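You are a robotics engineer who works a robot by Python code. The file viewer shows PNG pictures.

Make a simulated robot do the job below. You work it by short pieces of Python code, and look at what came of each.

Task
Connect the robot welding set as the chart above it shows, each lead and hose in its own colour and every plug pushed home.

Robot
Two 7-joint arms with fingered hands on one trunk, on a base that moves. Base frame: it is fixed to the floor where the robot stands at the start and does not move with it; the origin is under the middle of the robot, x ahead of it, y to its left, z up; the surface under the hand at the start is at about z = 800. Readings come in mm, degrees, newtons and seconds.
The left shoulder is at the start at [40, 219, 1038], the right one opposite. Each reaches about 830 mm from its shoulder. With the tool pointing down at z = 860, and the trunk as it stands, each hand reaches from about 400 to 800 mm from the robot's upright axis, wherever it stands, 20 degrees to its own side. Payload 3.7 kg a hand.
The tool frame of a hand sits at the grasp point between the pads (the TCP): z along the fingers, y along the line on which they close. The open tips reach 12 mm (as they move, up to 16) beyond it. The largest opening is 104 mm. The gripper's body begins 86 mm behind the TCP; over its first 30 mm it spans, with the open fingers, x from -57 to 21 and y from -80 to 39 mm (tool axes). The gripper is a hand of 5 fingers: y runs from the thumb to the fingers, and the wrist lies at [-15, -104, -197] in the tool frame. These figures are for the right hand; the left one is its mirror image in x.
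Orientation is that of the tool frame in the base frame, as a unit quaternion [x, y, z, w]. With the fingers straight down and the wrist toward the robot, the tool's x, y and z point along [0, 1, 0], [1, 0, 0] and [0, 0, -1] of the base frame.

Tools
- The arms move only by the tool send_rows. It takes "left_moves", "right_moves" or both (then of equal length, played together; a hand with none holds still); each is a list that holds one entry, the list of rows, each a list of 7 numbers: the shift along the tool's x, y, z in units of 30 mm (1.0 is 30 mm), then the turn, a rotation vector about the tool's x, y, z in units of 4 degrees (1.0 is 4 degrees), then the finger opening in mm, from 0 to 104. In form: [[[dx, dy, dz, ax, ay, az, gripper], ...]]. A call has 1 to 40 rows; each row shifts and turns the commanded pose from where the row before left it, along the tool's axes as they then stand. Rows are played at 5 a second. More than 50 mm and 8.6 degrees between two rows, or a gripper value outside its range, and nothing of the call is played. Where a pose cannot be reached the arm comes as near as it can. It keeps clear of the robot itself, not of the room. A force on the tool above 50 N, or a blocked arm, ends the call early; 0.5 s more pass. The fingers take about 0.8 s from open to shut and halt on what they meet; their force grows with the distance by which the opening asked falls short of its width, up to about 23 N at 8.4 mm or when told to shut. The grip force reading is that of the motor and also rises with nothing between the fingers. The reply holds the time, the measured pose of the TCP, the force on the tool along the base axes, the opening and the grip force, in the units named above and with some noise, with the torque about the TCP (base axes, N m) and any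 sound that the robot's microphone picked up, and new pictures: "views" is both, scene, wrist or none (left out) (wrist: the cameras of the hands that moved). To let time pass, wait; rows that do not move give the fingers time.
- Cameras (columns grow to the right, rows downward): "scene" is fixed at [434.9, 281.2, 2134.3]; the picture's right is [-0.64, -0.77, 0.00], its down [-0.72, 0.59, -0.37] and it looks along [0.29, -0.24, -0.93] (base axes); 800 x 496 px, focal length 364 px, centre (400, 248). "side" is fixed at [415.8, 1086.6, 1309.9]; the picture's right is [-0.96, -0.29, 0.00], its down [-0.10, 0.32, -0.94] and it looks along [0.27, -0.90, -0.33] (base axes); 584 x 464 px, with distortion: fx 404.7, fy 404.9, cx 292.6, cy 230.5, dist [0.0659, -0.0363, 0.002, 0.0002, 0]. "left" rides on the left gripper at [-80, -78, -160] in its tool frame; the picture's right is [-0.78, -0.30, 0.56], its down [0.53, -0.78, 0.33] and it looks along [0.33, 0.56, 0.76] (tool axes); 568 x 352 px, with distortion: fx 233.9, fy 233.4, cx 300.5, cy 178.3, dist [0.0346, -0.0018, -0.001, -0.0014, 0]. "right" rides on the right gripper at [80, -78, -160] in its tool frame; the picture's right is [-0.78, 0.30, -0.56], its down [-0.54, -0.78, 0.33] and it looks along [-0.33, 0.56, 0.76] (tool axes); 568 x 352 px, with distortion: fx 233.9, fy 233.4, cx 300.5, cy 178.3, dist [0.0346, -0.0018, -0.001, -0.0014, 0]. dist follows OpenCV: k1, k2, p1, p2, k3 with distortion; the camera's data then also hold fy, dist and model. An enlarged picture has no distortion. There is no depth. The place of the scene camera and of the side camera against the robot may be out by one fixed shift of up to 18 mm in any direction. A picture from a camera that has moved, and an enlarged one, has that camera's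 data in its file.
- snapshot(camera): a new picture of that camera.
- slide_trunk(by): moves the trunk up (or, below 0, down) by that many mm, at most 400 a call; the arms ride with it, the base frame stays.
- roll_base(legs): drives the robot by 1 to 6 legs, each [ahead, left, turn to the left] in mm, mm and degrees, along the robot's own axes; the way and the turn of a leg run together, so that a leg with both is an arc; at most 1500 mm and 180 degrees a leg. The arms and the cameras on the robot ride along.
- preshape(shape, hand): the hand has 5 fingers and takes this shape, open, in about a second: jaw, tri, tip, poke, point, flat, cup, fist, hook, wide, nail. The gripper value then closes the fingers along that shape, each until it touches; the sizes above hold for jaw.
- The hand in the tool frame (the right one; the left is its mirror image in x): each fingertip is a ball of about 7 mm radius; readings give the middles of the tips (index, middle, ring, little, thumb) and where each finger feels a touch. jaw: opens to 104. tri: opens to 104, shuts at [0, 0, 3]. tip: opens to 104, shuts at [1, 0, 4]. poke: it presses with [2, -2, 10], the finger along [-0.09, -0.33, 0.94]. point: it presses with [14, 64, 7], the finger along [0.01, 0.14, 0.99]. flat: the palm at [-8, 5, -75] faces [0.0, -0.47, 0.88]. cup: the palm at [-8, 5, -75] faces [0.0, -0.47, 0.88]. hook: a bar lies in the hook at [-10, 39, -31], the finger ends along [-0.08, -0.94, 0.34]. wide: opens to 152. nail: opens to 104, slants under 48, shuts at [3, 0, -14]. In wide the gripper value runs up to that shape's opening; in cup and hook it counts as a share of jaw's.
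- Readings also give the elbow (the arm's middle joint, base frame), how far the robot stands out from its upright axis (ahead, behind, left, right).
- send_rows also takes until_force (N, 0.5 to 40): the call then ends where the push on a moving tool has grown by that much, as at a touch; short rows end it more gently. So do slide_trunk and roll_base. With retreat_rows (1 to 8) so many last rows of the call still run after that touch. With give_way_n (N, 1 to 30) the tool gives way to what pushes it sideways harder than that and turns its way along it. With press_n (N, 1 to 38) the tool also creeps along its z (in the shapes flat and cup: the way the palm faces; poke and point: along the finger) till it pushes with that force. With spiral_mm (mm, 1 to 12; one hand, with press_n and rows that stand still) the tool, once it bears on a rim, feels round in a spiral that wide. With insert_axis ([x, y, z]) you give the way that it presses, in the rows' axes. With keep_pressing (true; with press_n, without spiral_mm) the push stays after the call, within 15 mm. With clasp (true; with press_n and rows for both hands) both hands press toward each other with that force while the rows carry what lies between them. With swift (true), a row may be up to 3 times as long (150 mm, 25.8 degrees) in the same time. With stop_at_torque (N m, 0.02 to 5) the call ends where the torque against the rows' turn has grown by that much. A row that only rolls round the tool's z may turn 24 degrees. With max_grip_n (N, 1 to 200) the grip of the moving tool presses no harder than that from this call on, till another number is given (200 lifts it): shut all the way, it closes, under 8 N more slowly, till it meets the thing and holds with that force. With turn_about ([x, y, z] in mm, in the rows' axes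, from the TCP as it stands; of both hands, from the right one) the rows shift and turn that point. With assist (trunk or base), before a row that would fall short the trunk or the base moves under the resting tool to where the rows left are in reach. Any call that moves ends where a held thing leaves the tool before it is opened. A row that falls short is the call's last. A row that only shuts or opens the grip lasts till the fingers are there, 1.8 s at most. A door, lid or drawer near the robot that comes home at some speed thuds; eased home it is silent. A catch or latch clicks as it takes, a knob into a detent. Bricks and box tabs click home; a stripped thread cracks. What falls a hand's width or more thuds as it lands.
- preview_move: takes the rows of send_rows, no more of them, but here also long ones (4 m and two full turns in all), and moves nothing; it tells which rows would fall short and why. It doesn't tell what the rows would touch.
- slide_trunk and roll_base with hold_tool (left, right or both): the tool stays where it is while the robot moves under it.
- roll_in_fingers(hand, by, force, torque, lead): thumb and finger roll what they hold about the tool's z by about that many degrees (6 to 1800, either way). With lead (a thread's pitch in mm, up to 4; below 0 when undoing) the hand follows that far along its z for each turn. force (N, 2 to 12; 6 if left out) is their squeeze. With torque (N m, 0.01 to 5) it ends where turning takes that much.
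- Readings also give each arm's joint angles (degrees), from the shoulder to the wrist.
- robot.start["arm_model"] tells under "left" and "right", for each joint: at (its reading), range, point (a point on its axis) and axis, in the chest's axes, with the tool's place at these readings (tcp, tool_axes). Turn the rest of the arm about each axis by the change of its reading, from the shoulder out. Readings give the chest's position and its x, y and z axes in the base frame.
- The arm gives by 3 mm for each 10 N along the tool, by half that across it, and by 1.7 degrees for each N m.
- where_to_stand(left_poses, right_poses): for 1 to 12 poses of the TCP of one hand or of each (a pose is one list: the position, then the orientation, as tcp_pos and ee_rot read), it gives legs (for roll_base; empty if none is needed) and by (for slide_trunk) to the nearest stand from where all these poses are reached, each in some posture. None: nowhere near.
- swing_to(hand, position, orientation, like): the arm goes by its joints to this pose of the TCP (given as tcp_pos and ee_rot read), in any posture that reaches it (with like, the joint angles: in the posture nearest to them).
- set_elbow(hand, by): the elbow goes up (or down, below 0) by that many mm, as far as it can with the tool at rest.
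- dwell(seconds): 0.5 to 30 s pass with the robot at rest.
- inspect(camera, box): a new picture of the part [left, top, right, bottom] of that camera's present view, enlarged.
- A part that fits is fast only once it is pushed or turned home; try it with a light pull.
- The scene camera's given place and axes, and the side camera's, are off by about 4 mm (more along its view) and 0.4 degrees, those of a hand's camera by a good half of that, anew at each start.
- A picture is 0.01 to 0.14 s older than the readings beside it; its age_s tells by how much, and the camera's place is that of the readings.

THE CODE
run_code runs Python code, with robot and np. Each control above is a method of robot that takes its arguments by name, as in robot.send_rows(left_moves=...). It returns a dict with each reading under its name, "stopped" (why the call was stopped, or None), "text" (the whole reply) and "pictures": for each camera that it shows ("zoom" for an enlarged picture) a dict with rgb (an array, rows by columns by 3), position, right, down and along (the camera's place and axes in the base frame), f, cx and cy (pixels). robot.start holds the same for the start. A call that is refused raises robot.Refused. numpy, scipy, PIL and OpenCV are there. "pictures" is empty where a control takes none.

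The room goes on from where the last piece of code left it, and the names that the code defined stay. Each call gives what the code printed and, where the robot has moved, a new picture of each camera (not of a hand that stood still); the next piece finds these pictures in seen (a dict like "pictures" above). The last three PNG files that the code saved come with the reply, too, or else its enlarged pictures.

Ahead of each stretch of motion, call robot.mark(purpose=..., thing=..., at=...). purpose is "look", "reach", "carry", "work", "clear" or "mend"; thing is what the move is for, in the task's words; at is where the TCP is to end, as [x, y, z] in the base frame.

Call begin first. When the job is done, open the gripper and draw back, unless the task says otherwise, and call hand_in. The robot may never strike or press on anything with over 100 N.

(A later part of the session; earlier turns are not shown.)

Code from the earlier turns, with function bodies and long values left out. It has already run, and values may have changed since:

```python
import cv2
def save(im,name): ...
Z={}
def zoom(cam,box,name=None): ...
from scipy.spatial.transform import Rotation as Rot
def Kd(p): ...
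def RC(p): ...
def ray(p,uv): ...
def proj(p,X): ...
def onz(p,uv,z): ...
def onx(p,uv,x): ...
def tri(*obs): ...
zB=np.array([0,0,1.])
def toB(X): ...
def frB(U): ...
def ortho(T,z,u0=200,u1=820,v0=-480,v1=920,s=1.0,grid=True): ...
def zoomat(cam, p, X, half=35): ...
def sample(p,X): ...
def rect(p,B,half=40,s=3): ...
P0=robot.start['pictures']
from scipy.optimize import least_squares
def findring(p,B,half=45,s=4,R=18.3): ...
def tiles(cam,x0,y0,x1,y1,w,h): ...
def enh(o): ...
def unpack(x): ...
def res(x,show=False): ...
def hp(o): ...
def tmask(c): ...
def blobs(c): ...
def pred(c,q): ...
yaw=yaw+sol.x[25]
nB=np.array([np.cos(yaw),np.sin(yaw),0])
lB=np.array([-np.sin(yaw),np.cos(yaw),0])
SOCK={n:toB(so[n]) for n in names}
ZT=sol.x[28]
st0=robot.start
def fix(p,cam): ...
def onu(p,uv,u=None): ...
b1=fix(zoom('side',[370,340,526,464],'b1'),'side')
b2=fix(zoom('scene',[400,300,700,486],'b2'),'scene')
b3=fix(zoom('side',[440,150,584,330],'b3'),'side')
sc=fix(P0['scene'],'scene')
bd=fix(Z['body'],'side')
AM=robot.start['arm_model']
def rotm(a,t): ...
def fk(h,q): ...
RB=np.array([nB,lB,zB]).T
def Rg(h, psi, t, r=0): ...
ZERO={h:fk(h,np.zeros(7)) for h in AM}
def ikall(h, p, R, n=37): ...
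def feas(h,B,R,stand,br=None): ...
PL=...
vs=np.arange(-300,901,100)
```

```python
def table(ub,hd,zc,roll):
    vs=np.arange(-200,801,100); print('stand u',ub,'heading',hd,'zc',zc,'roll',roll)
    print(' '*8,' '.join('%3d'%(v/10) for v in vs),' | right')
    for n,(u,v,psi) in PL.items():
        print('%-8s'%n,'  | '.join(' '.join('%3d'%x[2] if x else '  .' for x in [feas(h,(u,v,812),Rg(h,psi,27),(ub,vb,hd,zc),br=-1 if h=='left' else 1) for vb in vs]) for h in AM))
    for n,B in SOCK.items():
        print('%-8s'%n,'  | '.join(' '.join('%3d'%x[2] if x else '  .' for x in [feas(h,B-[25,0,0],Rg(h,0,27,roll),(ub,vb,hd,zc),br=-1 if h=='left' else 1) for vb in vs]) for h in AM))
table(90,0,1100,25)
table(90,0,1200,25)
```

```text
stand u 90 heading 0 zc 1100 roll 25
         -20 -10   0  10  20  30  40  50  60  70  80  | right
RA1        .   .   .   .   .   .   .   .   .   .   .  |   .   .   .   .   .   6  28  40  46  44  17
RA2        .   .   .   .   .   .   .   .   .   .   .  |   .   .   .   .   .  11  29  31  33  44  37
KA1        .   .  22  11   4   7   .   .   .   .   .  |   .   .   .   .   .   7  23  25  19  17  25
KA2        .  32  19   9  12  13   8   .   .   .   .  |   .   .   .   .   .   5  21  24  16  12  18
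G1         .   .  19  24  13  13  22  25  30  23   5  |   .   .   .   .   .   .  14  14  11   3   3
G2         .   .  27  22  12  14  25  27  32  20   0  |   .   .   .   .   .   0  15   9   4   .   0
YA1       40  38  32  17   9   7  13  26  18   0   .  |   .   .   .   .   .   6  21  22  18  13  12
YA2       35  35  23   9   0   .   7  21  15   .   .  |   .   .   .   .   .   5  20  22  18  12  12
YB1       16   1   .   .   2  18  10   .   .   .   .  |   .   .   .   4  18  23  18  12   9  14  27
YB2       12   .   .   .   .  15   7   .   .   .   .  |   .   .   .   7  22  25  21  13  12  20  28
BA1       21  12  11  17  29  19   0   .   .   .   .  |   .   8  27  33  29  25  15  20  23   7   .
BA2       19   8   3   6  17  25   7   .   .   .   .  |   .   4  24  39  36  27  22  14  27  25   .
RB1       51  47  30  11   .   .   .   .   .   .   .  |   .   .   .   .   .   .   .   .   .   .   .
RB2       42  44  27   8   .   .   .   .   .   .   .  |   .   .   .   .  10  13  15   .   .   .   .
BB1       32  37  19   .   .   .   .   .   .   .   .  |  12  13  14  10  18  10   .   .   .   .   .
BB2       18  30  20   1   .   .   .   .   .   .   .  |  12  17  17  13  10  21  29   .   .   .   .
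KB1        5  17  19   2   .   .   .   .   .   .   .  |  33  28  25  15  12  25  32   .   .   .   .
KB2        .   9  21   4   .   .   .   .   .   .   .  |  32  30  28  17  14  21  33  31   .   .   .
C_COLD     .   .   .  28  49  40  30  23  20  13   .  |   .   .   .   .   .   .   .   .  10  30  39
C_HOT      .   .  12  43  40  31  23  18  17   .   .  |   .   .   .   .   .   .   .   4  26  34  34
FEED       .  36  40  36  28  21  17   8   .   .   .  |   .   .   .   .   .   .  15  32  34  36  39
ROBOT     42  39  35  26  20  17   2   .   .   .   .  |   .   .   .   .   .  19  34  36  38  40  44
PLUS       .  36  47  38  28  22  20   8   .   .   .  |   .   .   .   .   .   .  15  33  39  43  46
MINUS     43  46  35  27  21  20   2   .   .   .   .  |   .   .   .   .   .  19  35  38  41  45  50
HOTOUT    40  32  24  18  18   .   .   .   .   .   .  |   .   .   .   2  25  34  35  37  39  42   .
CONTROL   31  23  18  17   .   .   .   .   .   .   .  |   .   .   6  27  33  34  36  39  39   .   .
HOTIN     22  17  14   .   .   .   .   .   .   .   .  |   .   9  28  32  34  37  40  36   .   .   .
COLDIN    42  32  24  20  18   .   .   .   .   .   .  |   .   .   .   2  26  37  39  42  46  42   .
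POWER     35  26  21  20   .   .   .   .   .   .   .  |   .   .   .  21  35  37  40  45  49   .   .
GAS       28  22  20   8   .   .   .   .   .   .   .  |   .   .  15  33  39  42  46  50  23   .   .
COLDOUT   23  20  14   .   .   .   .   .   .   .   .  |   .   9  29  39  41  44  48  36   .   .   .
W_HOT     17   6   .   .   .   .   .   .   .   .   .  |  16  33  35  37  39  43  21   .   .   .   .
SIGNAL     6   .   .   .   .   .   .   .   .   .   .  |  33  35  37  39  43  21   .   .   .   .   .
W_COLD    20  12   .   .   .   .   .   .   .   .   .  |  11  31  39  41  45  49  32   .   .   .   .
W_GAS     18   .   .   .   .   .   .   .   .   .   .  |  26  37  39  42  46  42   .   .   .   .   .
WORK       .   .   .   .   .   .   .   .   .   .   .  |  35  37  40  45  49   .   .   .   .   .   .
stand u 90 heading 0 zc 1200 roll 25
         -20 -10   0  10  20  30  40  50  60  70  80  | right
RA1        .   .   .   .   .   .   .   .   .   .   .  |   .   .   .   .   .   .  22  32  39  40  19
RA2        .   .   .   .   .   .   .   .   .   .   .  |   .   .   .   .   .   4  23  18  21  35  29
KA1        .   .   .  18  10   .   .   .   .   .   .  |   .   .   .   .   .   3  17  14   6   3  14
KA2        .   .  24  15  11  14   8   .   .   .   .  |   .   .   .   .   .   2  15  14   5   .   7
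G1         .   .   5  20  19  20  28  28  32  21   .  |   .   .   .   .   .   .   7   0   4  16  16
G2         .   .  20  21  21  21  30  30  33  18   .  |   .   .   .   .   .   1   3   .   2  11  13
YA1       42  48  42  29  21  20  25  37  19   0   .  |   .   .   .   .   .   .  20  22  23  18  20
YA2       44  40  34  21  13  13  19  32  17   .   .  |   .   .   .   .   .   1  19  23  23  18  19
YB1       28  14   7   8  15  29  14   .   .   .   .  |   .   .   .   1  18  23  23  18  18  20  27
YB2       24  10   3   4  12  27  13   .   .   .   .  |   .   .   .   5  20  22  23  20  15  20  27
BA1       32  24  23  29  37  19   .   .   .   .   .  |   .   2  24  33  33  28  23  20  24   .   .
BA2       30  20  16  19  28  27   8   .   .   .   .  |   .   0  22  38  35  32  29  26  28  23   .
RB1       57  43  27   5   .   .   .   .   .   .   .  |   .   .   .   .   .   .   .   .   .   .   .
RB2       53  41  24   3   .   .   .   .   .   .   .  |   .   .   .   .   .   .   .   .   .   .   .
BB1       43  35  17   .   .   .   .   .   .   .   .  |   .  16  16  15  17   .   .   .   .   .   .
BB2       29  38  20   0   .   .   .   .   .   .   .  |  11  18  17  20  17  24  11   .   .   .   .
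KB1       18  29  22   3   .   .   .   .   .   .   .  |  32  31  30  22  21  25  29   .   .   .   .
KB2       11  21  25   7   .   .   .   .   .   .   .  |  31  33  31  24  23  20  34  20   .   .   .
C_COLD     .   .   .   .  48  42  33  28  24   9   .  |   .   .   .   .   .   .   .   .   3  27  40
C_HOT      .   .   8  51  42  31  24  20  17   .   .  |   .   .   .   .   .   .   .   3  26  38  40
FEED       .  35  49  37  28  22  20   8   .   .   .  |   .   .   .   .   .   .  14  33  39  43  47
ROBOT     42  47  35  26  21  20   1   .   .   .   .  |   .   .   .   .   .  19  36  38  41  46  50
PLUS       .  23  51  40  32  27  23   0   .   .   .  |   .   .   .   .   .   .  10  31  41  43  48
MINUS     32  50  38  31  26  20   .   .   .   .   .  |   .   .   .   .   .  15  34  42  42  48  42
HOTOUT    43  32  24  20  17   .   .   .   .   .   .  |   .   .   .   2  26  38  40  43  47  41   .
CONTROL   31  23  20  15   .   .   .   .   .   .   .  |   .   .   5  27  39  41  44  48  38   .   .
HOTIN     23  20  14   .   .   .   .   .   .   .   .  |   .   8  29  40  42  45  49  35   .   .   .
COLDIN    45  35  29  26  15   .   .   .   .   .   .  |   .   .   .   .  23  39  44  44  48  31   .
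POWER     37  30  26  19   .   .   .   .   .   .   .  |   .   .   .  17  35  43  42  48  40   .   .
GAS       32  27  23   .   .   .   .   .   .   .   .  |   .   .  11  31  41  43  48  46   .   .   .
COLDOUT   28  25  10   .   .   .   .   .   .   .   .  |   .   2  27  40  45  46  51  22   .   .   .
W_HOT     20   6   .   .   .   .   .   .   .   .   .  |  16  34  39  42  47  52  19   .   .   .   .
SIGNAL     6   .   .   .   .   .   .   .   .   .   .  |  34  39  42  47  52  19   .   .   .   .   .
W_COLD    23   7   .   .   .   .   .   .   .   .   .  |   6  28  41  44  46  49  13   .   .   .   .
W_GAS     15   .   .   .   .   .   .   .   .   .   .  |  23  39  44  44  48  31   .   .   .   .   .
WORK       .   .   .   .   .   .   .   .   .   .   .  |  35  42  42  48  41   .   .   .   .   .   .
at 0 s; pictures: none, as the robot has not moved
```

```python
def dirv(psi,el=0): return np.array([np.cos(np.radians(psi))*np.cos(np.radians(el)),np.sin(np.radians(psi))*np.cos(np.radians(el)),np.sin(np.radians(el))])
def axview(p,B,d,s=5,a=45,b=25):
    # picture resampled in the plane through the plug's axis that faces the camera
    X=frB(B); dd=frB(d); n=np.cross(dd,X-p['position']); n/=np.linalg.norm(n)
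    A,Bq=np.meshgrid(np.arange(-a*s,a*s)/s,np.arange(-b*s,b*s)/s)
    im=sample(p,X+A[...,None]*dd+Bq[...,None]*n).copy()
    for k in range(-40,41,10): im[:8,int((k+a)*s)]=255; im[-8:,int((k+a)*s)]=255
    for k in range(-20,21,10): im[int((k+b)*s),:8]=255; im[int((k+b)*s),-8:]=255
    return im
ims=[]
for n,cam,r in [('BA2','right',9),('BA1','right',9),('YB1','left',11.5),('KA1','scene',13.5),('KB1','scene',13.5),('G1','scene',9),('RB1','right',9),('YA1','left',11.5),('KA2','left',13.5)]:
    u,v,psi=PL[n]; B=np.array([u,v,ZT+r]); z=fix(zoomat(cam,P0[cam],frB(B),30),cam); ims.append(axview(z,B,dirv(psi)))
save(np.vstack([np.hstack(ims[i:i+3]) for i in(0,3,6)]),'plugs.png')
```

```text
at 0 s; pictures: plugs.png
```

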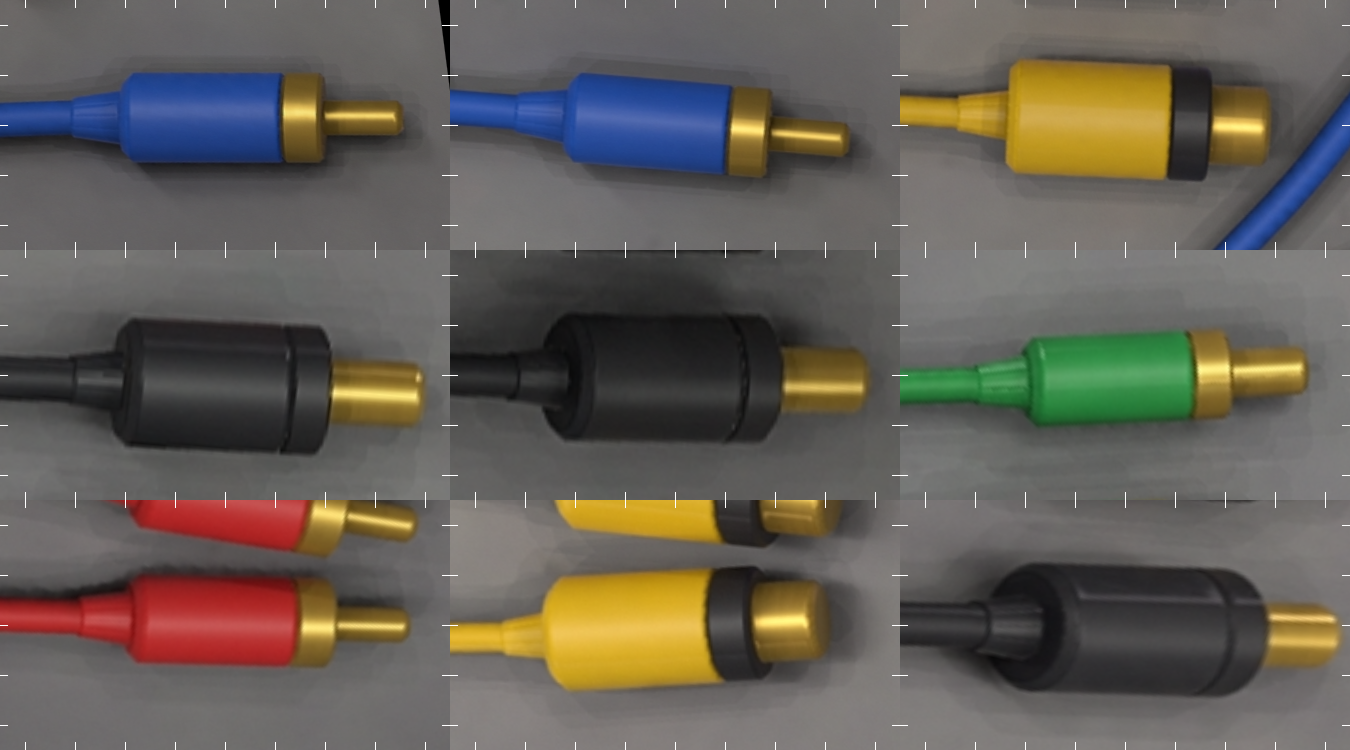

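```python
DIM={'R':(9,3.5,16),'B':(9,3.5,16),'G':(9,4.5,16),'Y':(11.5,8,12),'K':(12.7,6.5,20)}
def edges(kind,P,d,C,rear=-37):
    # P shoulder, d axis (base frame), C camera centre -> (s, rho, phi) edge points and tangent type
    r,rp,L=DIM[kind]; w=C-P; ca=w@d/np.linalg.norm(w); e1=w-(w@d)*d; D=np.linalg.norm(e1); E=[]
    ph=np.arccos(r/D); php=np.arccos(rp/D); hid=max(0,-ca)/np.sqrt(1-ca*ca)*np.sqrt(r*r-rp*rp)
    for sg in(1,-1):
        E+=[(s,r,sg*ph,0) for s in np.arange(rear,-0.9,2.0)]
        E+=[(s,rp,sg*php,0) for s in np.arange(1.5+hid,L-1.9,1.0)]
    E+=[(-8,r,a,1) for a in np.radians(np.arange(-60,61,10))]
    if ca<0: E+=[(0,r-0.2,a,1) for a in np.radians([-65,-55,-45,45,55,65])]+[(L-0.3,rp-0.6,a,1) for a in np.radians(np.arange(-50,51,12.5))]
    else:
        E+=[(L-0.3,rp-0.6,np.pi+a,1) for a in np.radians(np.arange(-50,51,12.5))]
        E+=[(0,r-0.3,np.pi+a,1) for a in np.radians([-80,-72,-64,64,72,80])]
    return np.array(E)
def epts(E,P,d,C):
    w=C-P; e1=w-(w@d)*d; e1/=np.linalg.norm(e1); e2=np.cross(d,e1)
    c,s=np.cos(E[:,2:3]),np.sin(E[:,2:3]); X=P+E[:,0:1]*d+E[:,1:2]*(c*e1+s*e2)
    T=np.where(E[:,3:4]==0,d[None],-s*e1+c*e2); return X,T
def pj(p,X):
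    Y=(X-p['position'])@RC(p).T; return np.stack([p['f']*Y[:,0]/Y[:,2]+p['cx'],p['f']*Y[:,1]/Y[:,2]+p['cy']],1)
def gradim(p):
    if '_g' not in p:
        im=p['rgb'].astype(np.float32); lab=cv2.cvtColor(im/255,cv2.COLOR_RGB2Lab); lab[...,1:]*=1.5
        lab=cv2.GaussianBlur(lab,(0,0),0.9); p['_g']=(cv2.Sobel(lab,-1,1,0)/8,cv2.Sobel(lab,-1,0,1)/8)
    return p['_g']
def estr(p,uv,nn):
    gx,gy=gradim(p); mx=uv[...,0].astype(np.float32); my=uv[...,1].astype(np.float32)
    a=cv2.remap(gx,mx,my,cv2.INTER_LINEAR); b=cv2.remap(gy,mx,my,cv2.INTER_LINEAR)
    return np.linalg.norm(a*nn[:,None,0:1]+b*nn[:,None,1:2],axis=-1)
def fitplug(kind,pics,B,psi,el=0,prior=None,wins=(4,3,2,1.2,0.8,0.6),rear=-37):
    x=np.array([*B,psi,el],float); xi=x.copy()
    for win in wins:
        Ms=[]
        for p in pics:
            P,d=frB(x[:3]),frB(dirv(x[3],x[4])); C=p['position']; E=edges(kind,P,d,C,rear); X,T=epts(E,P,d,C)
            uv=pj(p,X); t=pj(p,X+T*0.2)-uv; t/=np.linalg.norm(t,axis=1)[:,None]; nn=np.stack([-t[:,1],t[:,0]],1)
            sc_=p['f']/np.linalg.norm(P-C); ks=np.linspace(-win*sc_,win*sc_,41)
            g=estr(p,uv[:,None]+ks[None,:,None]*nn[:,None],nn); gw=g*np.exp(-0.5*(ks/(win*sc_*1.2))**2)
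            j=gw.argmax(1); gm=g[np.arange(len(j)),j]; ok=(j>0)&(j<40)&(gm>0.8)
            Ms.append((p,E[ok],uv[ok]+ks[j[ok],None]*nn[ok],nn[ok],sc_,np.sqrt(np.clip(gm[ok]/5,0,1))))
        def f(x):
            P,d=frB(x[:3]),frB(dirv(x[3],x[4])); r=[]
            for p,E,q,nn,sc_,w in Ms: r.append(((pj(p,epts(E,P,d,p['position'])[0])-q)*nn).sum(1)/sc_*w/max(0.35,win/4))
            return np.concatenate(r)
        def ff(x):
            r=f(x); r=np.sign(r)*np.sqrt(np.log1p(r*r))
            return np.concatenate([r,(x-xi)/np.array([15,15,15,20,20]),prior(x) if prior else []])
        x=least_squares(ff,x).x
    r=f(x); return x,(int((np.abs(r)<1).sum()),len(r))
def overlay(kind,p,x,half=42,size=400):
    P,d=frB(x[:3]),frB(dirv(x[3],x[4])); X,_=epts(edges(kind,P,d,p['position']),P,d,p['position']); uv=pj(p,X)
    c=pj(p,(P-10*d)[None])[0]; h=half*p['f']/np.linalg.norm(P-p['position']); k=size/(2*h)
    A=np.array([[k,0,size/2-k*c[0]],[0,k,size/2-k*c[1]]]); im=cv2.warpAffine(p['rgb'],A,(size,size),flags=cv2.INTER_CUBIC)
    for q in uv@A[:,:2].T+A[:,2]: cv2.circle(im,(int(round(q[0]*8)),int(round(q[1]*8))),8,(0,255,255),-1,cv2.LINE_AA,3)
    return im
def grid(ims,n):
    ims=list(ims)
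    while len(ims)%n: ims.append(np.zeros_like(ims[0]))
    return np.vstack([np.hstack(ims[i:i+n]) for i in range(0,len(ims),n)])
ims=[];PP={}
for n,(u,v,psi) in PL.items():
    k=n[0]; B=np.array([u,v,ZT+DIM[k][0]]); cs=['scene'] if n[:2]!='YB' else ['left']
    if n[:2] in('BA','BB','RB'): cs=['right']+(['scene'] if n!='BA2' else [])
    if n[:2] in('RA','KA','YA'): cs=['scene','left']
    if n[0] in 'G' or n[:2] in('KB','YB'): cs+=['side']
    pics=[fix(zoomat(c,P0[c],frB(B),30),c) for c in cs]
    x,q=fitplug(k,pics,B+20*dirv(psi),psi,prior=lambda x:[(x[2]-B[2])/0.7,x[4]/2]); PP[n]=x; print(n,x,q); ims.append(overlay(k,pics[0],x,size=240))
save(grid(ims,6),'fits.png')
```

```text
RA1 [733.4 518.1 810.8  82.1  -1.3] (172, 172)
RA2 [706.7 510.8 810.5  76.9  -3.5] (167, 168)
KA1 [646.1 525.7 814.7  64.5  -0.4] (176, 177)
KA2 [607.3 537.2 814.7  61.8  -0.2] (174, 177)
G1 [368.6 689.9 809.9 116.6   1.1] (179, 182)
G2 [344.3 662.8 809.9 115.5   0.2] (181, 182)
YA1 [ 434.5  345.8  812.1 -107.1   -3.2] (168, 168)
YA2 [408.3 349.  812.6 -97.9  -0.6] (168, 168)
YB1 [382.  153.5 813.4 -83.6   0.4] (150, 150)
YB2 [344.6 146.6 812.5 -83.5   0.5] (116, 120)
BA1 [ 381.7   25.2  810.1 -127.6   -4.6] (179, 179)
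BA2 [ 327.1   69.4  810.7 -135.3   -1.6] (92, 92)
RB1 [ 694.5 -109.6  810.3  -72.1   -1. ] (172, 172)
RB2 [ 670.8 -115.4  810.7  -63.8   -0.9] (170, 170)
BB1 [ 509.3 -264.3  810.4 -112.    -0.8] (172, 173)
BB2 [ 476.6 -244.3  810.3 -100.    -1. ] (170, 172)
KB1 [ 351.4 -252.8  815.2 -119.4    0.4] (159, 163)
KB2 [ 313.6 -235.3  814.8 -125.4   -0.6] (102, 114)
at 0 s; pictures: fits.png
```

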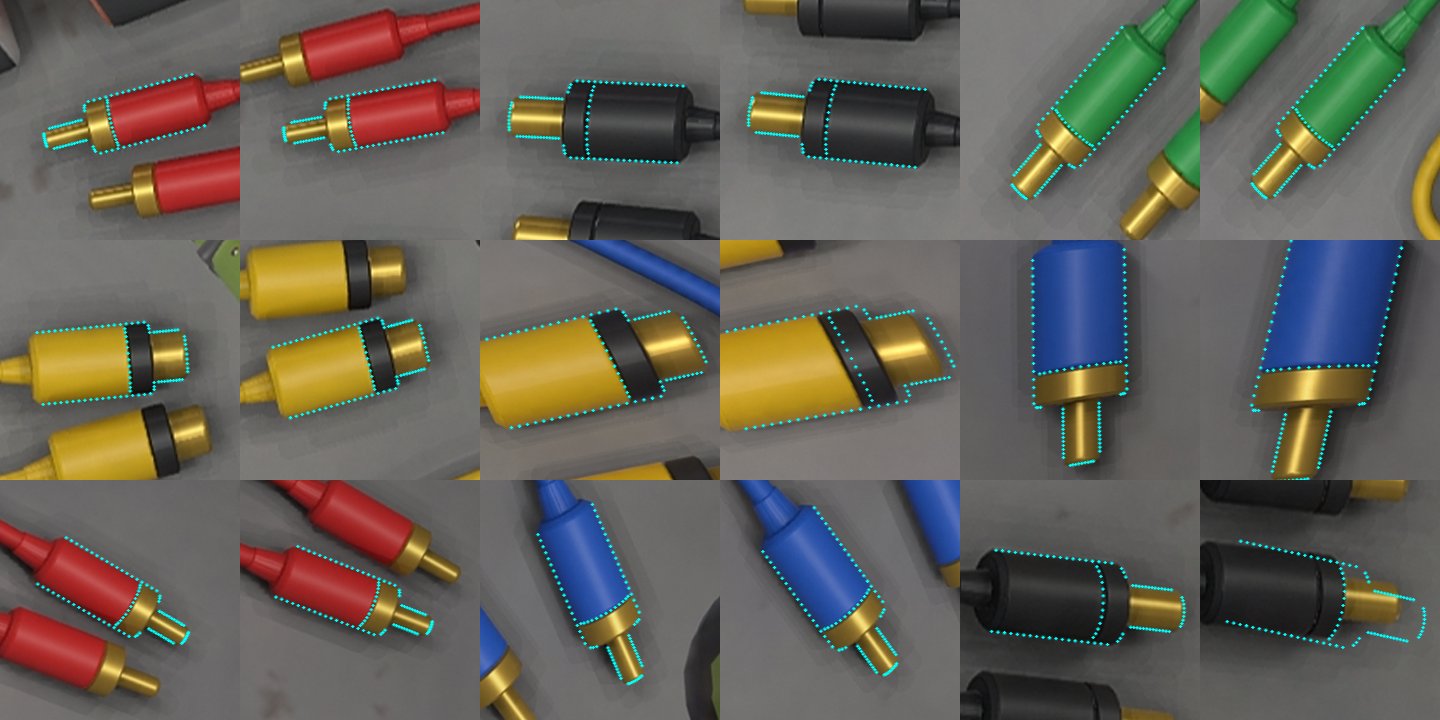

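```python
def score(kind,pics,x,rear=-37):
    s=0
    for p in pics:
        P,d=frB(x[:3]),frB(dirv(x[3],x[4])); E=edges(kind,P,d,p['position'],rear); X,T=epts(E,P,d,p['position'])
        uv=pj(p,X); t=pj(p,X+T*0.2)-uv; t/=np.linalg.norm(t,axis=1)[:,None]; nn=np.stack([-t[:,1],t[:,0]],1)
        sc_=p['f']/np.linalg.norm(P-p['position']); g=estr(p,uv[:,None]+np.linspace(-.35,.35,5)[None,:,None]*sc_*nn[:,None],nn).max(1)
        s+=np.sqrt(np.clip(g,0,9)).mean()
    return s/len(pics)
def fitbest(kind,pics,B,psi,el=0,prior=None,offs=None,rear=-37):
    d=dirv(psi,el); l=np.array([-d[1],d[0],0]); best=None
    for o in offs or [(0,0,0),(5,0,0),(-5,0,0),(0,4,0),(0,-4,0)]:
        x,q=fitplug(kind,pics,B+o[0]*d+o[1]*l+o[2]*zB,psi,el,prior,rear=rear); s=score(kind,pics,x,rear)
        if best is None or s>best[2]: best=(x,q,round(float(s),2))
    return best
ZT=801.5
for n,cs in [('KB2',['scene','side']),('YB2',['left','side'])]:
    u,v,psi=PL[n];k=n[0]; B=np.array([u,v,ZT+DIM[k][0]]); pics=[fix(zoomat(c,P0[c],frB(B),30),c) for c in cs]
    x,q,s=fitbest(k,pics,B+20*dirv(psi),psi,prior=lambda x:[(x[2]-B[2])/0.7,x[4]/2]); PP[n]=x; print(n,x,q,s)
br={'left':-1,'right':1}
stands=[(0,-5,16.3)]+[(ub,vb,hd) for ub,vb in [(0,-150),(60,-80),(80,0),(80,100),(80,200),(80,300),(80,400),(80,500),(80,600)] for hd in(-25,0,25)]
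FG={};FS={}
for s_ in stands:
    for h in AM:
        for n,(u,v,psi) in PL.items():
            r=feas(h,(u,v,814),Rg(h,psi,20),(*s_,1170),br[h]); FG[s_,h,n]=r[2] if r else 0
        for n,B in SOCK.items():
            r=feas(h,B-[23,0,0],Rg(h,0,20,22),(*s_,1170),br[h]); FS[s_,h,n]=r[2] if r else 0
col={'R':['C_HOT','HOTOUT','HOTIN','W_HOT'],'B':['C_COLD','COLDIN','COLDOUT','W_COLD'],'Y':['FEED','CONTROL','ROBOT','SIGNAL'],'K':['PLUS','POWER','MINUS','WORK'],'G':['GAS','W_GAS']}
for s_ in stands:
    print(s_)
    for h in AM:
        print('    ',h[0],' '.join(n for n in PL if FG[s_,h,n]>=10),'|',' '.join(n for n in SOCK if FS[s_,h,n]>=12))
```

```text
KB2 [ 319.5 -229.8  815.1 -119.3   -0. ] (160, 161) 2.24
YB2 [344.3 149.  813.5 -83.5   1.1] (148, 149) 2.87
(0, -5, 16.3)
     l YA1 YA2 YB1 YB2 BA1 BA2 KB2 | 
     r BA1 BA2 BB1 BB2 KB1 KB2 | HOTIN COLDOUT W_HOT SIGNAL W_COLD W_GAS WORK
(0, -150, -25)
     l YA1 YA2 YB1 YB2 BA1 BA2 RB1 RB2 BB1 BB2 KB1 | ROBOT MINUS HOTOUT CONTROL HOTIN COLDIN POWER GAS COLDOUT W_HOT W_COLD W_GAS
     r  | 
(0, -150, 0)
     l YA1 YA2 YB1 YB2 BA1 BA2 RB1 RB2 BB1 BB2 KB1 KB2 | 
     r KB1 KB2 | 
(0, -150, 25)
     l YA1 YA2 YB1 YB2 BA1 BA2 BB2 KB1 KB2 | 
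     r BA1 BA2 BB1 BB2 KB1 KB2 | W_HOT SIGNAL W_COLD W_GAS WORK
(60, -80, -25)
     l KA1 KA2 YA1 YA2 RB1 RB2 BB1 BB2 KB1 KB2 | FEED ROBOT PLUS MINUS HOTOUT CONTROL HOTIN COLDIN POWER GAS COLDOUT W_HOT W_COLD W_GAS
     r KB1 KB2 | 
(60, -80, 0)
     l YA1 YA2 BA1 BA2 RB1 RB2 BB1 BB2 KB1 KB2 | ROBOT MINUS HOTOUT CONTROL HOTIN COLDIN POWER GAS COLDOUT
     r BA1 BB1 BB2 KB1 KB2 | W_HOT SIGNAL W_COLD W_GAS WORK
(60, -80, 25)
     l YA1 YA2 YB1 YB2 BA1 BA2 KB1 KB2 | 
     r BA1 BA2 BB1 BB2 KB1 KB2 | CONTROL HOTIN GAS COLDOUT W_HOT SIGNAL W_COLD W_GAS WORK
(80, 0, -25)
     l KA1 KA2 G1 G2 YA1 YA2 RB1 RB2 BB1 BB2 KB1 KB2 | C_HOT FEED ROBOT PLUS MINUS HOTOUT CONTROL COLDIN POWER GAS COLDOUT W_HOT W_COLD
     r KB1 KB2 | 
(80, 0, 0)
     l KA2 G1 G2 YA1 YA2 BA1 RB1 RB2 BB1 BB2 KB1 KB2 | FEED ROBOT PLUS MINUS HOTOUT CONTROL COLDIN POWER GAS
     r BA1 BA2 BB1 BB2 KB1 KB2 | HOTIN COLDOUT W_HOT SIGNAL W_COLD W_GAS WORK
(80, 0, 25)
     l YA1 YA2 YB1 BA1 BA2 | 
     r YB1 YB2 BA1 BA2 RB2 BB1 BB2 KB1 KB2 | HOTOUT CONTROL HOTIN COLDIN POWER GAS COLDOUT W_HOT SIGNAL W_COLD W_GAS WORK
(80, 100, -25)
     l KA1 KA2 G1 G2 YA1 RB1 RB2 BB1 BB2 KB1 KB2 | C_COLD C_HOT FEED ROBOT PLUS MINUS HOTOUT HOTIN COLDIN POWER GAS COLDOUT
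     r BA1 BA2 BB2 KB1 KB2 | 
(80, 100, 0)
     l KA1 KA2 G1 G2 YA1 YA2 BA1 BA2 | C_HOT FEED ROBOT PLUS MINUS HOTOUT COLDIN POWER
     r YB2 BA1 BA2 BB1 BB2 KB1 KB2 | CONTROL HOTIN GAS COLDOUT W_HOT SIGNAL W_COLD W_GAS WORK
(80, 100, 25)
     l G2 YA1 YA2 YB1 YB2 BA1 BA2 | 
     r YB1 YB2 BA1 BA2 RB1 RB2 BB1 BB2 KB1 KB2 | HOTOUT CONTROL HOTIN COLDIN POWER GAS COLDOUT W_HOT SIGNAL W_COLD W_GAS WORK
(80, 200, -25)
     l KA1 KA2 G1 G2 BA1 RB1 RB2 | C_COLD C_HOT FEED ROBOT PLUS MINUS CONTROL COLDIN POWER GAS
     r BA1 BA2 KB1 KB2 | 
(80, 200, 0)
     l KA1 G1 G2 YA1 YB1 YB2 BA1 BA2 | C_COLD C_HOT FEED ROBOT PLUS MINUS
     r YB1 YB2 BA1 BA2 BB1 BB2 KB1 KB2 | HOTOUT CONTROL HOTIN COLDIN POWER GAS COLDOUT W_HOT SIGNAL W_COLD W_GAS WORK
(80, 200, 25)
     l G1 G2 YA1 YA2 YB1 YB2 BA1 BA2 | 
     r RA1 RA2 KA1 KA2 YA1 YA2 YB1 YB2 BA1 BA2 RB1 RB2 BB1 BB2 KB1 KB2 | ROBOT MINUS HOTOUT CONTROL HOTIN COLDIN POWER GAS COLDOUT W_HOT SIGNAL W_COLD W_GAS WORK
(80, 300, -25)
     l KA1 KA2 G1 G2 YB1 YB2 BA1 BA2 | C_COLD C_HOT FEED PLUS MINUS COLDIN
     r YB1 YB2 BA1 BA2 KB1 KB2 | 
(80, 300, 0)
     l G1 G2 YA1 YB1 YB2 BA1 BA2 | C_COLD C_HOT FEED ROBOT PLUS MINUS
     r YB1 YB2 BA1 BA2 BB2 KB1 KB2 | HOTOUT CONTROL HOTIN COLDIN POWER GAS COLDOUT W_HOT W_COLD
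(80, 300, 25)
     l G1 G2 YA1 YA2 YB1 YB2 | 
     r RA1 RA2 KA1 KA2 G1 G2 YA1 YA2 YB1 YB2 BA1 BA2 RB1 RB2 BB1 BB2 KB1 KB2 | FEED ROBOT PLUS MINUS HOTOUT CONTROL HOTIN COLDIN POWER GAS COLDOUT W_HOT SIGNAL W_COLD W_GAS WORK
(80, 400, -25)
     l KA1 KA2 G1 G2 YB1 YB2 BA1 BA2 | C_COLD C_HOT PLUS MINUS
     r YB1 YB2 BA1 BA2 KB2 | 
(80, 400, 0)
     l G1 G2 YA1 YA2 YB1 | C_COLD C_HOT FEED PLUS
     r RA1 RA2 KA1 KA2 G1 G2 YA1 YA2 YB1 YB2 BA1 BA2 KB1 KB2 | ROBOT MINUS HOTOUT CONTROL HOTIN COLDIN POWER GAS COLDOUT
(80, 400, 25)
     l G1 G2 YA1 YA2 | 
     r RA1 RA2 KA1 KA2 G1 G2 YA1 YA2 YB1 YB2 BA1 BA2 RB2 BB2 KB1 KB2 | C_HOT FEED ROBOT PLUS MINUS HOTOUT CONTROL HOTIN COLDIN POWER GAS COLDOUT W_HOT W_COLD
(80, 500, -25)
     l KA1 KA2 G1 G2 YA1 YA2 YB1 BA2 | C_COLD C_HOT ROBOT PLUS MINUS
     r G1 G2 YB1 YB2 BA1 BA2 | 
(80, 500, 0)
     l G1 G2 YA1 YA2 | C_COLD C_HOT
     r RA1 RA2 KA1 KA2 YA1 YA2 YB1 YB2 BA1 BA2 KB2 | FEED ROBOT PLUS MINUS HOTOUT CONTROL COLDIN POWER GAS
(80, 500, 25)
     l G1 G2 YA1 YA2 | 
     r RA1 RA2 KA1 KA2 YA1 YA2 YB1 YB2 BA1 BA2 KB2 | C_COLD C_HOT FEED ROBOT PLUS MINUS HOTOUT CONTROL HOTIN COLDIN POWER GAS COLDOUT
(80, 600, -25)
     l G1 G2 YA1 YA2 | C_COLD FEED PLUS
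     r RA2 KA1 KA2 G1 G2 YA1 YA2 YB1 YB2 BA2 | 
(80, 600, 0)
     l G1 G2 YA1 YA2 | C_COLD
     r RA1 RA2 KA1 KA2 YA1 YA2 YB1 YB2 BA1 BA2 | C_HOT FEED ROBOT PLUS MINUS HOTOUT CONTROL COLDIN POWER
(80, 600, 25)
     l G1 G2 | 
     r RA1 RA2 YA1 YA2 YB1 YB2 BA1 BA2 | C_COLD C_HOT FEED ROBOT PLUS MINUS HOTOUT CONTROL COLDIN POWER GAS
at 0 s; pictures: 198_zoom.png, 199_zoom.png, 200_zoom.png
```

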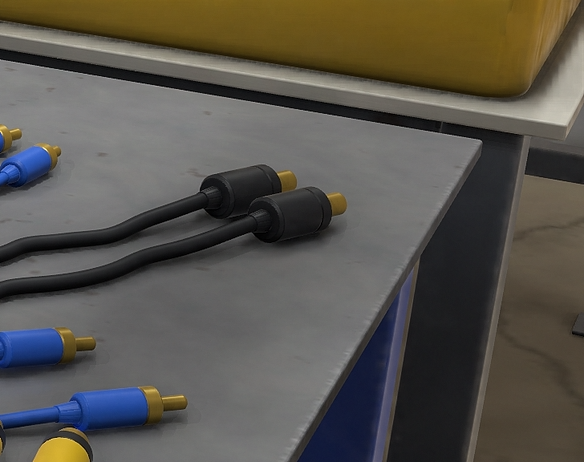

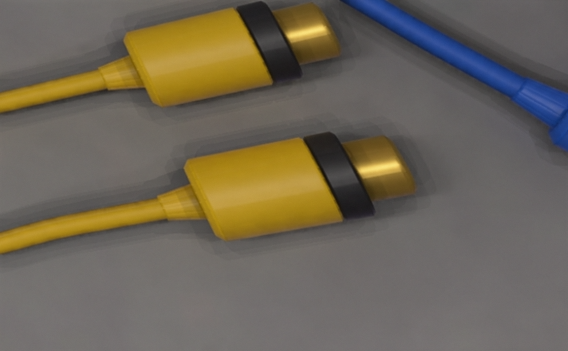

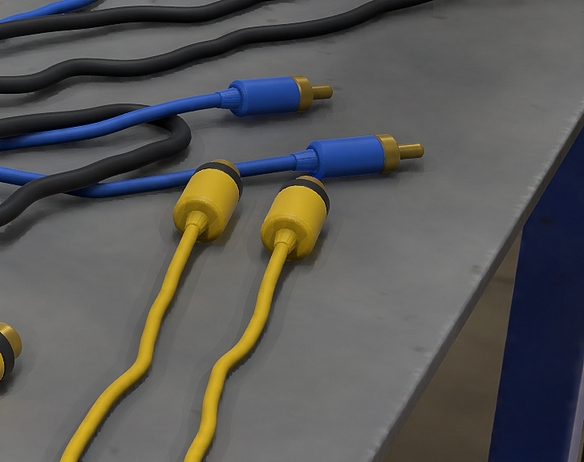

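```python
def gpose(h,x,t=20,back=23,dz=0):
    return np.array(x[:3])-back*dirv(x[3])+[0,0,dz],Rg(h,x[3],t)
res_=[]
for ub in (20,50,80,110):
  for vb in (-160,-120,-80,-40,0,40):
    if np.hypot(277-ub,-389-vb)<300: continue
    for hd in(-15,-25,-35):
      for zc in (1100,1170):
        s_=(ub,vb,hd,zc); m={}
        for n in['BB1','BB2','G1','G2','RB1','RB2','KB1']:
            r=feas('left',*gpose('left',PP[n]),s_,-1); m[n]=r[2] if r else 0
        for n in['W_COLD','W_GAS','W_HOT','COLDOUT','HOTIN','GAS','MINUS']:
            r=feas('left',SOCK[n]-[23,0,0],Rg('left',0,20,20),s_,-1); m[n]=r[2] if r else 0
        res_.append((min(m.values()),min(v for k,v in m.items() if k not in('G1','G2','W_GAS')),s_,m))
for k in(0,1):
    for r in sorted(res_,key=lambda r:-r[k])[:6]: print(r[2],{k:int(v) for k,v in r[3].items()})
    print()
```

```text
(80, -40, -25, 1100) {'BB1': 33, 'BB2': 24, 'G1': 25, 'G2': 31, 'RB1': 41, 'RB2': 33, 'KB1': 13, 'W_COLD': 11, 'W_GAS': 18, 'W_HOT': 12, 'COLDOUT': 10, 'HOTIN': 10, 'GAS': 12, 'MINUS': 33}
(110, -40, -25, 1170) {'BB1': 35, 'BB2': 27, 'G1': 22, 'G2': 29, 'RB1': 41, 'RB2': 33, 'KB1': 18, 'W_COLD': 10, 'W_GAS': 14, 'W_HOT': 6, 'COLDOUT': 9, 'HOTIN': 5, 'GAS': 11, 'MINUS': 36}
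(80, 0, -35, 1170) {'BB1': 38, 'BB2': 30, 'G1': 18, 'G2': 21, 'RB1': 43, 'RB2': 31, 'KB1': 21, 'W_COLD': 11, 'W_GAS': 18, 'W_HOT': 7, 'COLDOUT': 11, 'HOTIN': 5, 'GAS': 11, 'MINUS': 35}
(80, 0, -35, 1100) {'BB1': 31, 'BB2': 23, 'G1': 25, 'G2': 30, 'RB1': 37, 'RB2': 30, 'KB1': 14, 'W_COLD': 7, 'W_GAS': 12, 'W_HOT': 7, 'COLDOUT': 6, 'HOTIN': 5, 'GAS': 10, 'MINUS': 33}
(80, -40, -35, 1100) {'BB1': 24, 'BB2': 16, 'G1': 12, 'G2': 24, 'RB1': 32, 'RB2': 29, 'KB1': 7, 'W_COLD': 6, 'W_GAS': 7, 'W_HOT': 5, 'COLDOUT': 8, 'HOTIN': 5, 'GAS': 10, 'MINUS': 38}
(110, -40, -25, 1100) {'BB1': 29, 'BB2': 20, 'G1': 28, 'G2': 33, 'RB1': 35, 'RB2': 29, 'KB1': 11, 'W_COLD': 6, 'W_GAS': 10, 'W_HOT': 7, 'COLDOUT': 5, 'HOTIN': 4, 'GAS': 7, 'MINUS': 33}

(20, -80, -25, 1170) {'BB1': 43, 'BB2': 32, 'G1': 0, 'G2': 0, 'RB1': 55, 'RB2': 46, 'KB1': 19, 'W_COLD': 26, 'W_GAS': 0, 'W_HOT': 24, 'COLDOUT': 23, 'HOTIN': 20, 'GAS': 26, 'MINUS': 50}
(50, -120, -15, 1170) {'BB1': 41, 'BB2': 30, 'G1': 0, 'G2': 0, 'RB1': 57, 'RB2': 45, 'KB1': 17, 'W_COLD': 25, 'W_GAS': 0, 'W_HOT': 23, 'COLDOUT': 23, 'HOTIN': 22, 'GAS': 26, 'MINUS': 49}
(20, -160, -15, 1170) {'BB1': 42, 'BB2': 30, 'G1': 0, 'G2': 0, 'RB1': 61, 'RB2': 53, 'KB1': 16, 'W_COLD': 27, 'W_GAS': 0, 'W_HOT': 27, 'COLDOUT': 31, 'HOTIN': 28, 'GAS': 34, 'MINUS': 22}
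(80, -80, -15, 1170) {'BB1': 41, 'BB2': 31, 'G1': 0, 'G2': 16, 'RB1': 50, 'RB2': 42, 'KB1': 19, 'W_COLD': 20, 'W_GAS': 0, 'W_HOT': 18, 'COLDOUT': 17, 'HOTIN': 15, 'GAS': 19, 'MINUS': 44}
(50, -80, -25, 1170) {'BB1': 38, 'BB2': 28, 'G1': 0, 'G2': 0, 'RB1': 50, 'RB2': 41, 'KB1': 16, 'W_COLD': 19, 'W_GAS': 14, 'W_HOT': 16, 'COLDOUT': 19, 'HOTIN': 15, 'GAS': 21, 'MINUS': 47}
(20, -40, -35, 1170) {'BB1': 40, 'BB2': 30, 'G1': 0, 'G2': 12, 'RB1': 52, 'RB2': 42, 'KB1': 18, 'W_COLD': 19, 'W_GAS': 0, 'W_HOT': 17, 'COLDOUT': 17, 'HOTIN': 15, 'GAS': 20, 'MINUS': 44}
at 0 s; pictures: none, as the robot has not moved
```

```python
GP={n:gpose('right',PP[n]) for n in PP}
for n,dp in [('RB1',18),('RB2',10)]: GP[n]=(GP[n][0],Rg('right',PP[n][3]+dp,22,5))
res_=[]
for ub in (60,90):
  for vb in (150,200,250,300,350,450,500,550):
    for hd in(20,30,40):
      for zc in (1100,1170):
        s_=(ub,vb,hd,zc); m={}
        for n in GP:
            r=feas('right',*GP[n],s_,1); m[n]=r[2] if r else 0
        for n in SOCK:
            r=feas('right',SOCK[n]-[23,0,0],Rg('right',0,20,20),s_,1); m[n]=r[2] if r else 0
        res_.append((s_,m))
keys=list(res_[0][1]); print(' '*22,' '.join(k[-4:].rjust(4) for k in keys))
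for s_,m in res_:
    if s_[0]==90 or s_[1] in(150,500): print(str(s_).ljust(22),' '.join('%4d'%m[k] if m[k] else '   .' for k in keys))
```

```text
.    .   23    .   29   24   21   34   25   28   28   30   37   40   44   46   47
(90, 200, 30, 1170)      28   28   22   20    3    6   33   29   33   27   25   15   23   21   31   35   37   29    .    .    .   28    .   30   24   24   30   30   31   35   35   42   46   42   52   52
(90, 200, 40, 1100)      35   32   33   28   17   18   37   34   19   13   13    2   27   30   34   39   31   23    .    .   21   20   26   27   20   29   31   23   25   38   39   32   32   38   34   33
(90, 200, 40, 1170)      30   28   33   31   14   16   37   37   26   20   20   10   26   24   42   40   32   29    .    .   25   26   30   30   22   33   39   27   32   32   42   36   33   42   39   39
(90, 250, 20, 1100)      26   28   22   18    2    5   29   26   26   21   25   14   18   16   29   31   37   31    .    .    .   25    .   29   26   27   23   31   31   30   30   33   34   36   41   47
(90, 250, 20, 1170)      22   23   18   16    2    5   28   25   29   28   31   21   21   21   28   32   40   38    .    .    .   28    .   33   31   30   29   31   36   36   37   37   43   44   52   51
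(90, 250, 30, 1100)      34   32   33   28   13   15   33   33   20   14   18    7   24   23   32   39   38   30    .    .   22   24   26   27   21   25   33   28   26   26   38   40   41   47   47   49
(90, 250, 30, 1170)      31   30   29   28   11   13   35   32   27   21   25   15   23   22   28   39   36   34    .    .   26   25   28   32   27   28   39   34   33   33   41   45   48   53   50   53
(90, 250, 40, 1100)      33   31   30   26   23   23   35   36   12    6   14    3   33   34   35   39   40   31    .    .   22   22   25   23   25   33   34   24   35   38   39   32   33   35   33   35
(90, 250, 40, 1170)      27   24   29   30   20   19   38   36   19   14   21   11   32   30   40   40   35   36    .    .   25   22   30   29   22   38   38   30   30   41   45   34   33   39   38   41
(90, 300, 20, 1100)      34   35   30   26   11   13   32   30   22   15   26   14   23   21   26   37   38   40    .    .   21   26   22   29   24   24   27   29   29   34   35   36   38   42   45   39
(90, 300, 20, 1170)      31   28   25   25   10   11   33   33   29   22   33   21   25   24   27   37   40   39    .    .   22   29   20   32   28   30   34   34   34   40   42   37   45   49   52   34
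(90, 300, 30, 1100)      32   29   33   27   20   21   35   33   14    7   20    9   29   28   31   39   38   38    .    .   22   23   28   29   20   33   38   24   26   34   44   40   44   47   48   45
(90, 300, 30, 1170)      27   27   28   28   17   15   36   36   21   15   27   16   29   27   28   39   37   34    .    .   27   28   30   30   23   29   43   31   36   38   40   46   49   51   52   40
(90, 300, 40, 1100)      28   29   27   26   27   26   36   34    7    0   17    5   37   36   36   39   45   41    .   14   20   18   26   26   28   32   33   31   38   40   38   32   36   33   34   39
(90, 300, 40, 1170)      23   21   25   28   21   19   40   37   14    9   24   13   36   36   36   41   38   40    .   18   25   24   32   31   30   38   37   29   35   43   42   33   36   38   40   41
(90, 350, 20, 1100)      33   31   32   29   18   19   30   32   18   10   29   16   27   26   22   38   36   39    .    .   26   24   28   30   26   25   31   32   32   33   35   34   22   42   46    .
(90, 350, 20, 1170)      30   26   25   27   15   13   33   31   24   17   32   23   28   26   21   35   41   40    .    .   27   28   31   35   32   31   33   34   39   40   46   43   25   55   42    .
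(90, 350, 30, 1100)      31   28   28   27   24   23   32   35   10    3   24   12   34   33   26   38   38   39    .    .   25   22   26   26   24   34   37   29   30   44   46   41   31   47   50   16
(90, 350, 30, 1170)      23   23   26   26   17   15   34   35   17   11   31   19   36   34   23   36   40   37    .   14   26   24   31   31   27   37   44   35   36   42   53   48   32   52   48    .
(90, 350, 40, 1100)      26   23   29   24   24   23   34   30    3    .   22   10   43   42   31   37   45   48    .   20   22   23   25   21   32   34   33   38   39   40   35   33   30   33   37   13
(90, 350, 40, 1170)      20   18   21   23   16   15   39   36   11    5   28   17   43   44   20   44   44   41    .   26   25   20   28   28   38   39   35   32   42   44   40   33   32   39   44    .
(90, 450, 20, 1100)      31   27   26   28   19   15   30   30   13    6   35   26   41   38    .   31   31   36    .   23   26   23   28   30   27   31   35   34   36   38   41   23    .   35    .    .
(90, 450, 20, 1170)      23   20   20   20   10    8   31   33   20   13   36   32   42   39    .   24   27   39    .   25   27   29   34   36   33   32   39   40   43   45   54   25    .   29    .    .
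(90, 450, 30, 1100)      26   22   25   22   16    9   31   26    7    0   35   23   49   47    .   32   37   41   23   22   25   22   25   26   34   37   42   35   44   46   47   31    .   42    .    .
(90, 450, 30, 1170)      18   15   17   20    8    7   36   32   15    8   41   30   48   47    .   28   37   47   21   28   25   24   30   32   37   43   46   39   41   52   52   33    .   36    .    .
(90, 450, 40, 1100)      22   20   18   14    9    3   24   18    2    .   36   23   47   49    .   38   36   44   27   20   20   29   24   31   35   33   32   40   38   34   33   31    .   40    .    .
(90, 450, 40, 1170)      13   10   14   15    5    5   30   25   10    5   34   30   46   48    .   23   30   16   29   25   23   35   28   29   39   35   33   43   42   39   39   32    .   37    .    .
(90, 500, 20, 1100)      29   26   23   23   13    6   25   26   14    7   34   33   39   46    .    .   19   32   16   26   25   27   31   30   25   34   34   33   35   43   47    .    .    .    .    .
(90, 500, 20, 1170)      21   16   17   17    3    1   29   28   15   14   35   39   26   41    .    .    .   27   11   28   30   29   32   33   32   38   46   40   46   51   51    .    .    .    .    .
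(90, 500, 30, 1100)      26   21   21   16    6    0   25   21    8    2   34   31   48   49    .    .    .   38   27   25   21   25   28   29   36   40   43   44   46   47   49    .    .    .    .    .
(90, 500, 30, 1170)      16   12   12   14    1    0   31   28   16   10   40   35   38   48    .    .    .   21   32   25   26   27   33   36   43   45   48   40   53   50   53    .    .    .    .    .
(90, 500, 40, 1100)      22   18   13    8    0    .   21   14    5    .   39   32   47   46    .    .    .   33   25   22   25   34   23   38   33   32   34   39   35   33   35    .    .    .    .    .
(90, 500, 40, 1170)      12    7    9   10    .    3   28   21   13    7   36   33   43   52    .    .    .   15   31   24   22   38   30   34   38   33   34   44   40   38   41    .    .    .    .    .
(90, 550, 20, 1100)      30   24   21   18    5    .   24   23   16    9   32   35   14   35    .    .    .    .   27   25   25   24   28   31   31   35   37   37   41   44   39    .    .    .    .    .
(90, 550, 20, 1170)      20   14   13   13    .    .   29   27   17   17   34   40    .   19    .    .    .    .   28   30   27   30   34   38   34   38   40   46   48   52   34    .    .    .    .    .
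(90, 550, 30, 1100)      26   20   17   10    .    .   22   19   12    6   35   36   31   43    .    .    .    .   28   22   21   34   24   29   37   41   45   43   46   48   45    .    .    .    .    .
(90, 550, 30, 1170)      16   10    8    8    .    .   28   25   19   13   40   36    .   31    .    .    .    .   30   28   23   29   30   35   42   46   46   51   51   52   41    .    .    .    .    .
(90, 550, 40, 1100)      23   18   10    3    .    .   20   12   10    4   41   42   34   45    .    .    .    .   28   18   27   32   29   39   32   32   38   36   33   34   39    .    .    .    .    .
(90, 550, 40, 1170)      13    7    3    3    .    .   27   19   17   12   39   36   18   34    .    .    .    .   29   24   30   38   31   42   36   33   38   41   38   40   41    .    .    .    .    .
at 0 s; pictures: none, as the robot has not moved
```

```python
from scipy.interpolate import BSpline
H='right'; last=robot.start
def meas(r=None):
    r=r or last; return toB(r[H+'_tcp_pos']),RB.T@Rot.from_quat(r[H+'_ee_rot']).as_matrix()
def par(R,near=0):
    # psi, tilt, roll of a tool orientation (bench axes)
    f=lambda a:Rot.from_matrix(Rg(H,*a).T@R).as_rotvec()
    a=least_squares(f,[np.degrees(np.arctan2(R[1,0],R[0,0])),15,0]).x; a[0]=near+(a[0]-near+180)%360-180; return a
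def key(near=0,g=None):
    p,R=meas(); return np.array([*p,*par(R,near),GRIP if g is None else g])
def curve(keys,vmax=42,wmax=8.0,ease=2.0,deg=2,endslow=None):
    K=np.array(keys,float); n=len(K); k=min(deg,n-1)
    kn=np.r_[np.zeros(k),np.linspace(0,1,n-k+1),np.ones(k)]; s=np.linspace(0,1,301); Q=BSpline(kn,K,k)(s)
    Rs=Rot.from_matrix([Rg(H,*q[3:6]) for q in Q]); dw=np.degrees((Rs[:-1].inv()*Rs[1:]).magnitude()); dp=np.linalg.norm(np.diff(Q[:,:3],axis=0),axis=1)
    c=np.r_[0,np.cumsum((( dp/vmax)**4+(dw/wmax)**4)**0.25+1e-9)]; T=c[-1]
    e=min(ease,T); N=max(1,int(np.ceil(T+e-0.2))); tt=np.linspace(0,T+e,N+1)[1:]
    cc=np.where(tt<e,tt**2/(2*e),np.where(tt>T,T-(T+e-tt)**2/(2*e),tt-e/2)) if e>0 else tt
    return BSpline(kn,K,k)(np.clip(np.interp(cc,c,s),0,1))
def torows(Q,p,R):
    rows=[]
    for q in Q:
        Rn=Rg(H,*q[3:6]); rows.append([*(R.T@(q[:3]-p)/30),*(Rot.from_matrix(R.T@Rn).as_rotvec(degrees=True)/4),float(np.clip(q[6],0,104))]); p,R=q[:3],Rn
    return [[float(a) for a in r] for r in rows]
def vpreview(Q,stand,sub=1):
    # as if the chest stood at 'stand'
    ub,vb,hd,zc=stand; c0=toB(last['chest position']); h0=last['robot x, y, heading'][2]-np.degrees(yaw)
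    Rz=rotm(zB,np.radians(h0-hd)); Q=np.array(Q); Q=Q[list(range(sub-1,len(Q)-1,sub))+[len(Q)-1]].copy()
    Q[:,:3]=(Q[:,:3]-[ub,vb,zc])@Rz.T+c0; Q[:,3]+=h0-hd
    return robot.preview_move(right_moves=[torows(Q,*meas())])
GRIP=104
SR1=(85,250,30,1150)
k0=key(90); c0=toB(last['chest position']); k1=k0.copy(); k1[:3]=rotm(zB,np.radians(13.77))@(k0[:3]-c0)+[85,250,1150]; k1[3]+=13.77; print(k0,k1)
def gkey(n,t=20,r=0,dpsi=0,g=30,dz=4):
    x=PP[n]; return np.array([*(x[:3]-23*dirv(x[3])+[0,0,dz]),x[3]+dpsi,t,r,g])
def skey(s,t=20,r=20,off=23,g=0): return np.array([*(SOCK[s]-[off,0,0]),0,t,r,g])
up=lambda k,dz,du=0,dv=0:k+np.array([du,dv,dz,0,0,0,0])
g=gkey('BB2'); s=skey('W_COLD')
Q=np.vstack([curve([k1,up(g,200),up(g,60)]),[g],curve([g,up(g,90),up(s,10,-140),s])]); print(len(Q))
r=vpreview(Q,SR1,2); print(r['text'])
```

```text
[ 478.6 -107.8 1222.9  106.2   -0.    -0.   104. ] [ 574.1  258.6 1336.1  119.9   -0.    -0.   104. ]
49
right hand would fall short: row 5, 6, 7, 8, 9, 10, 11, 12, 13, 14, 15, 16, 17, 18, 19, 20, 21, 22, 23, 24, 25 (row 5: joint 1, 6 at its end (1 is at the shoulder); short by 22.0 mm and 8.0 degrees; another posture of the arm reaches the last pose; with assist the robot looks for a place from which the rows are in reach)
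right fingertips at the last pose, as now bent (base frame): [[349.0, -726.0, 730.0], [336.0, -717.0, 724.0], [322.0, -707.0, 722.0], [302.0, -699.0, 734.0], [399.0, -627.0, 769.0]]
at 0 s; pictures: scene, side
```

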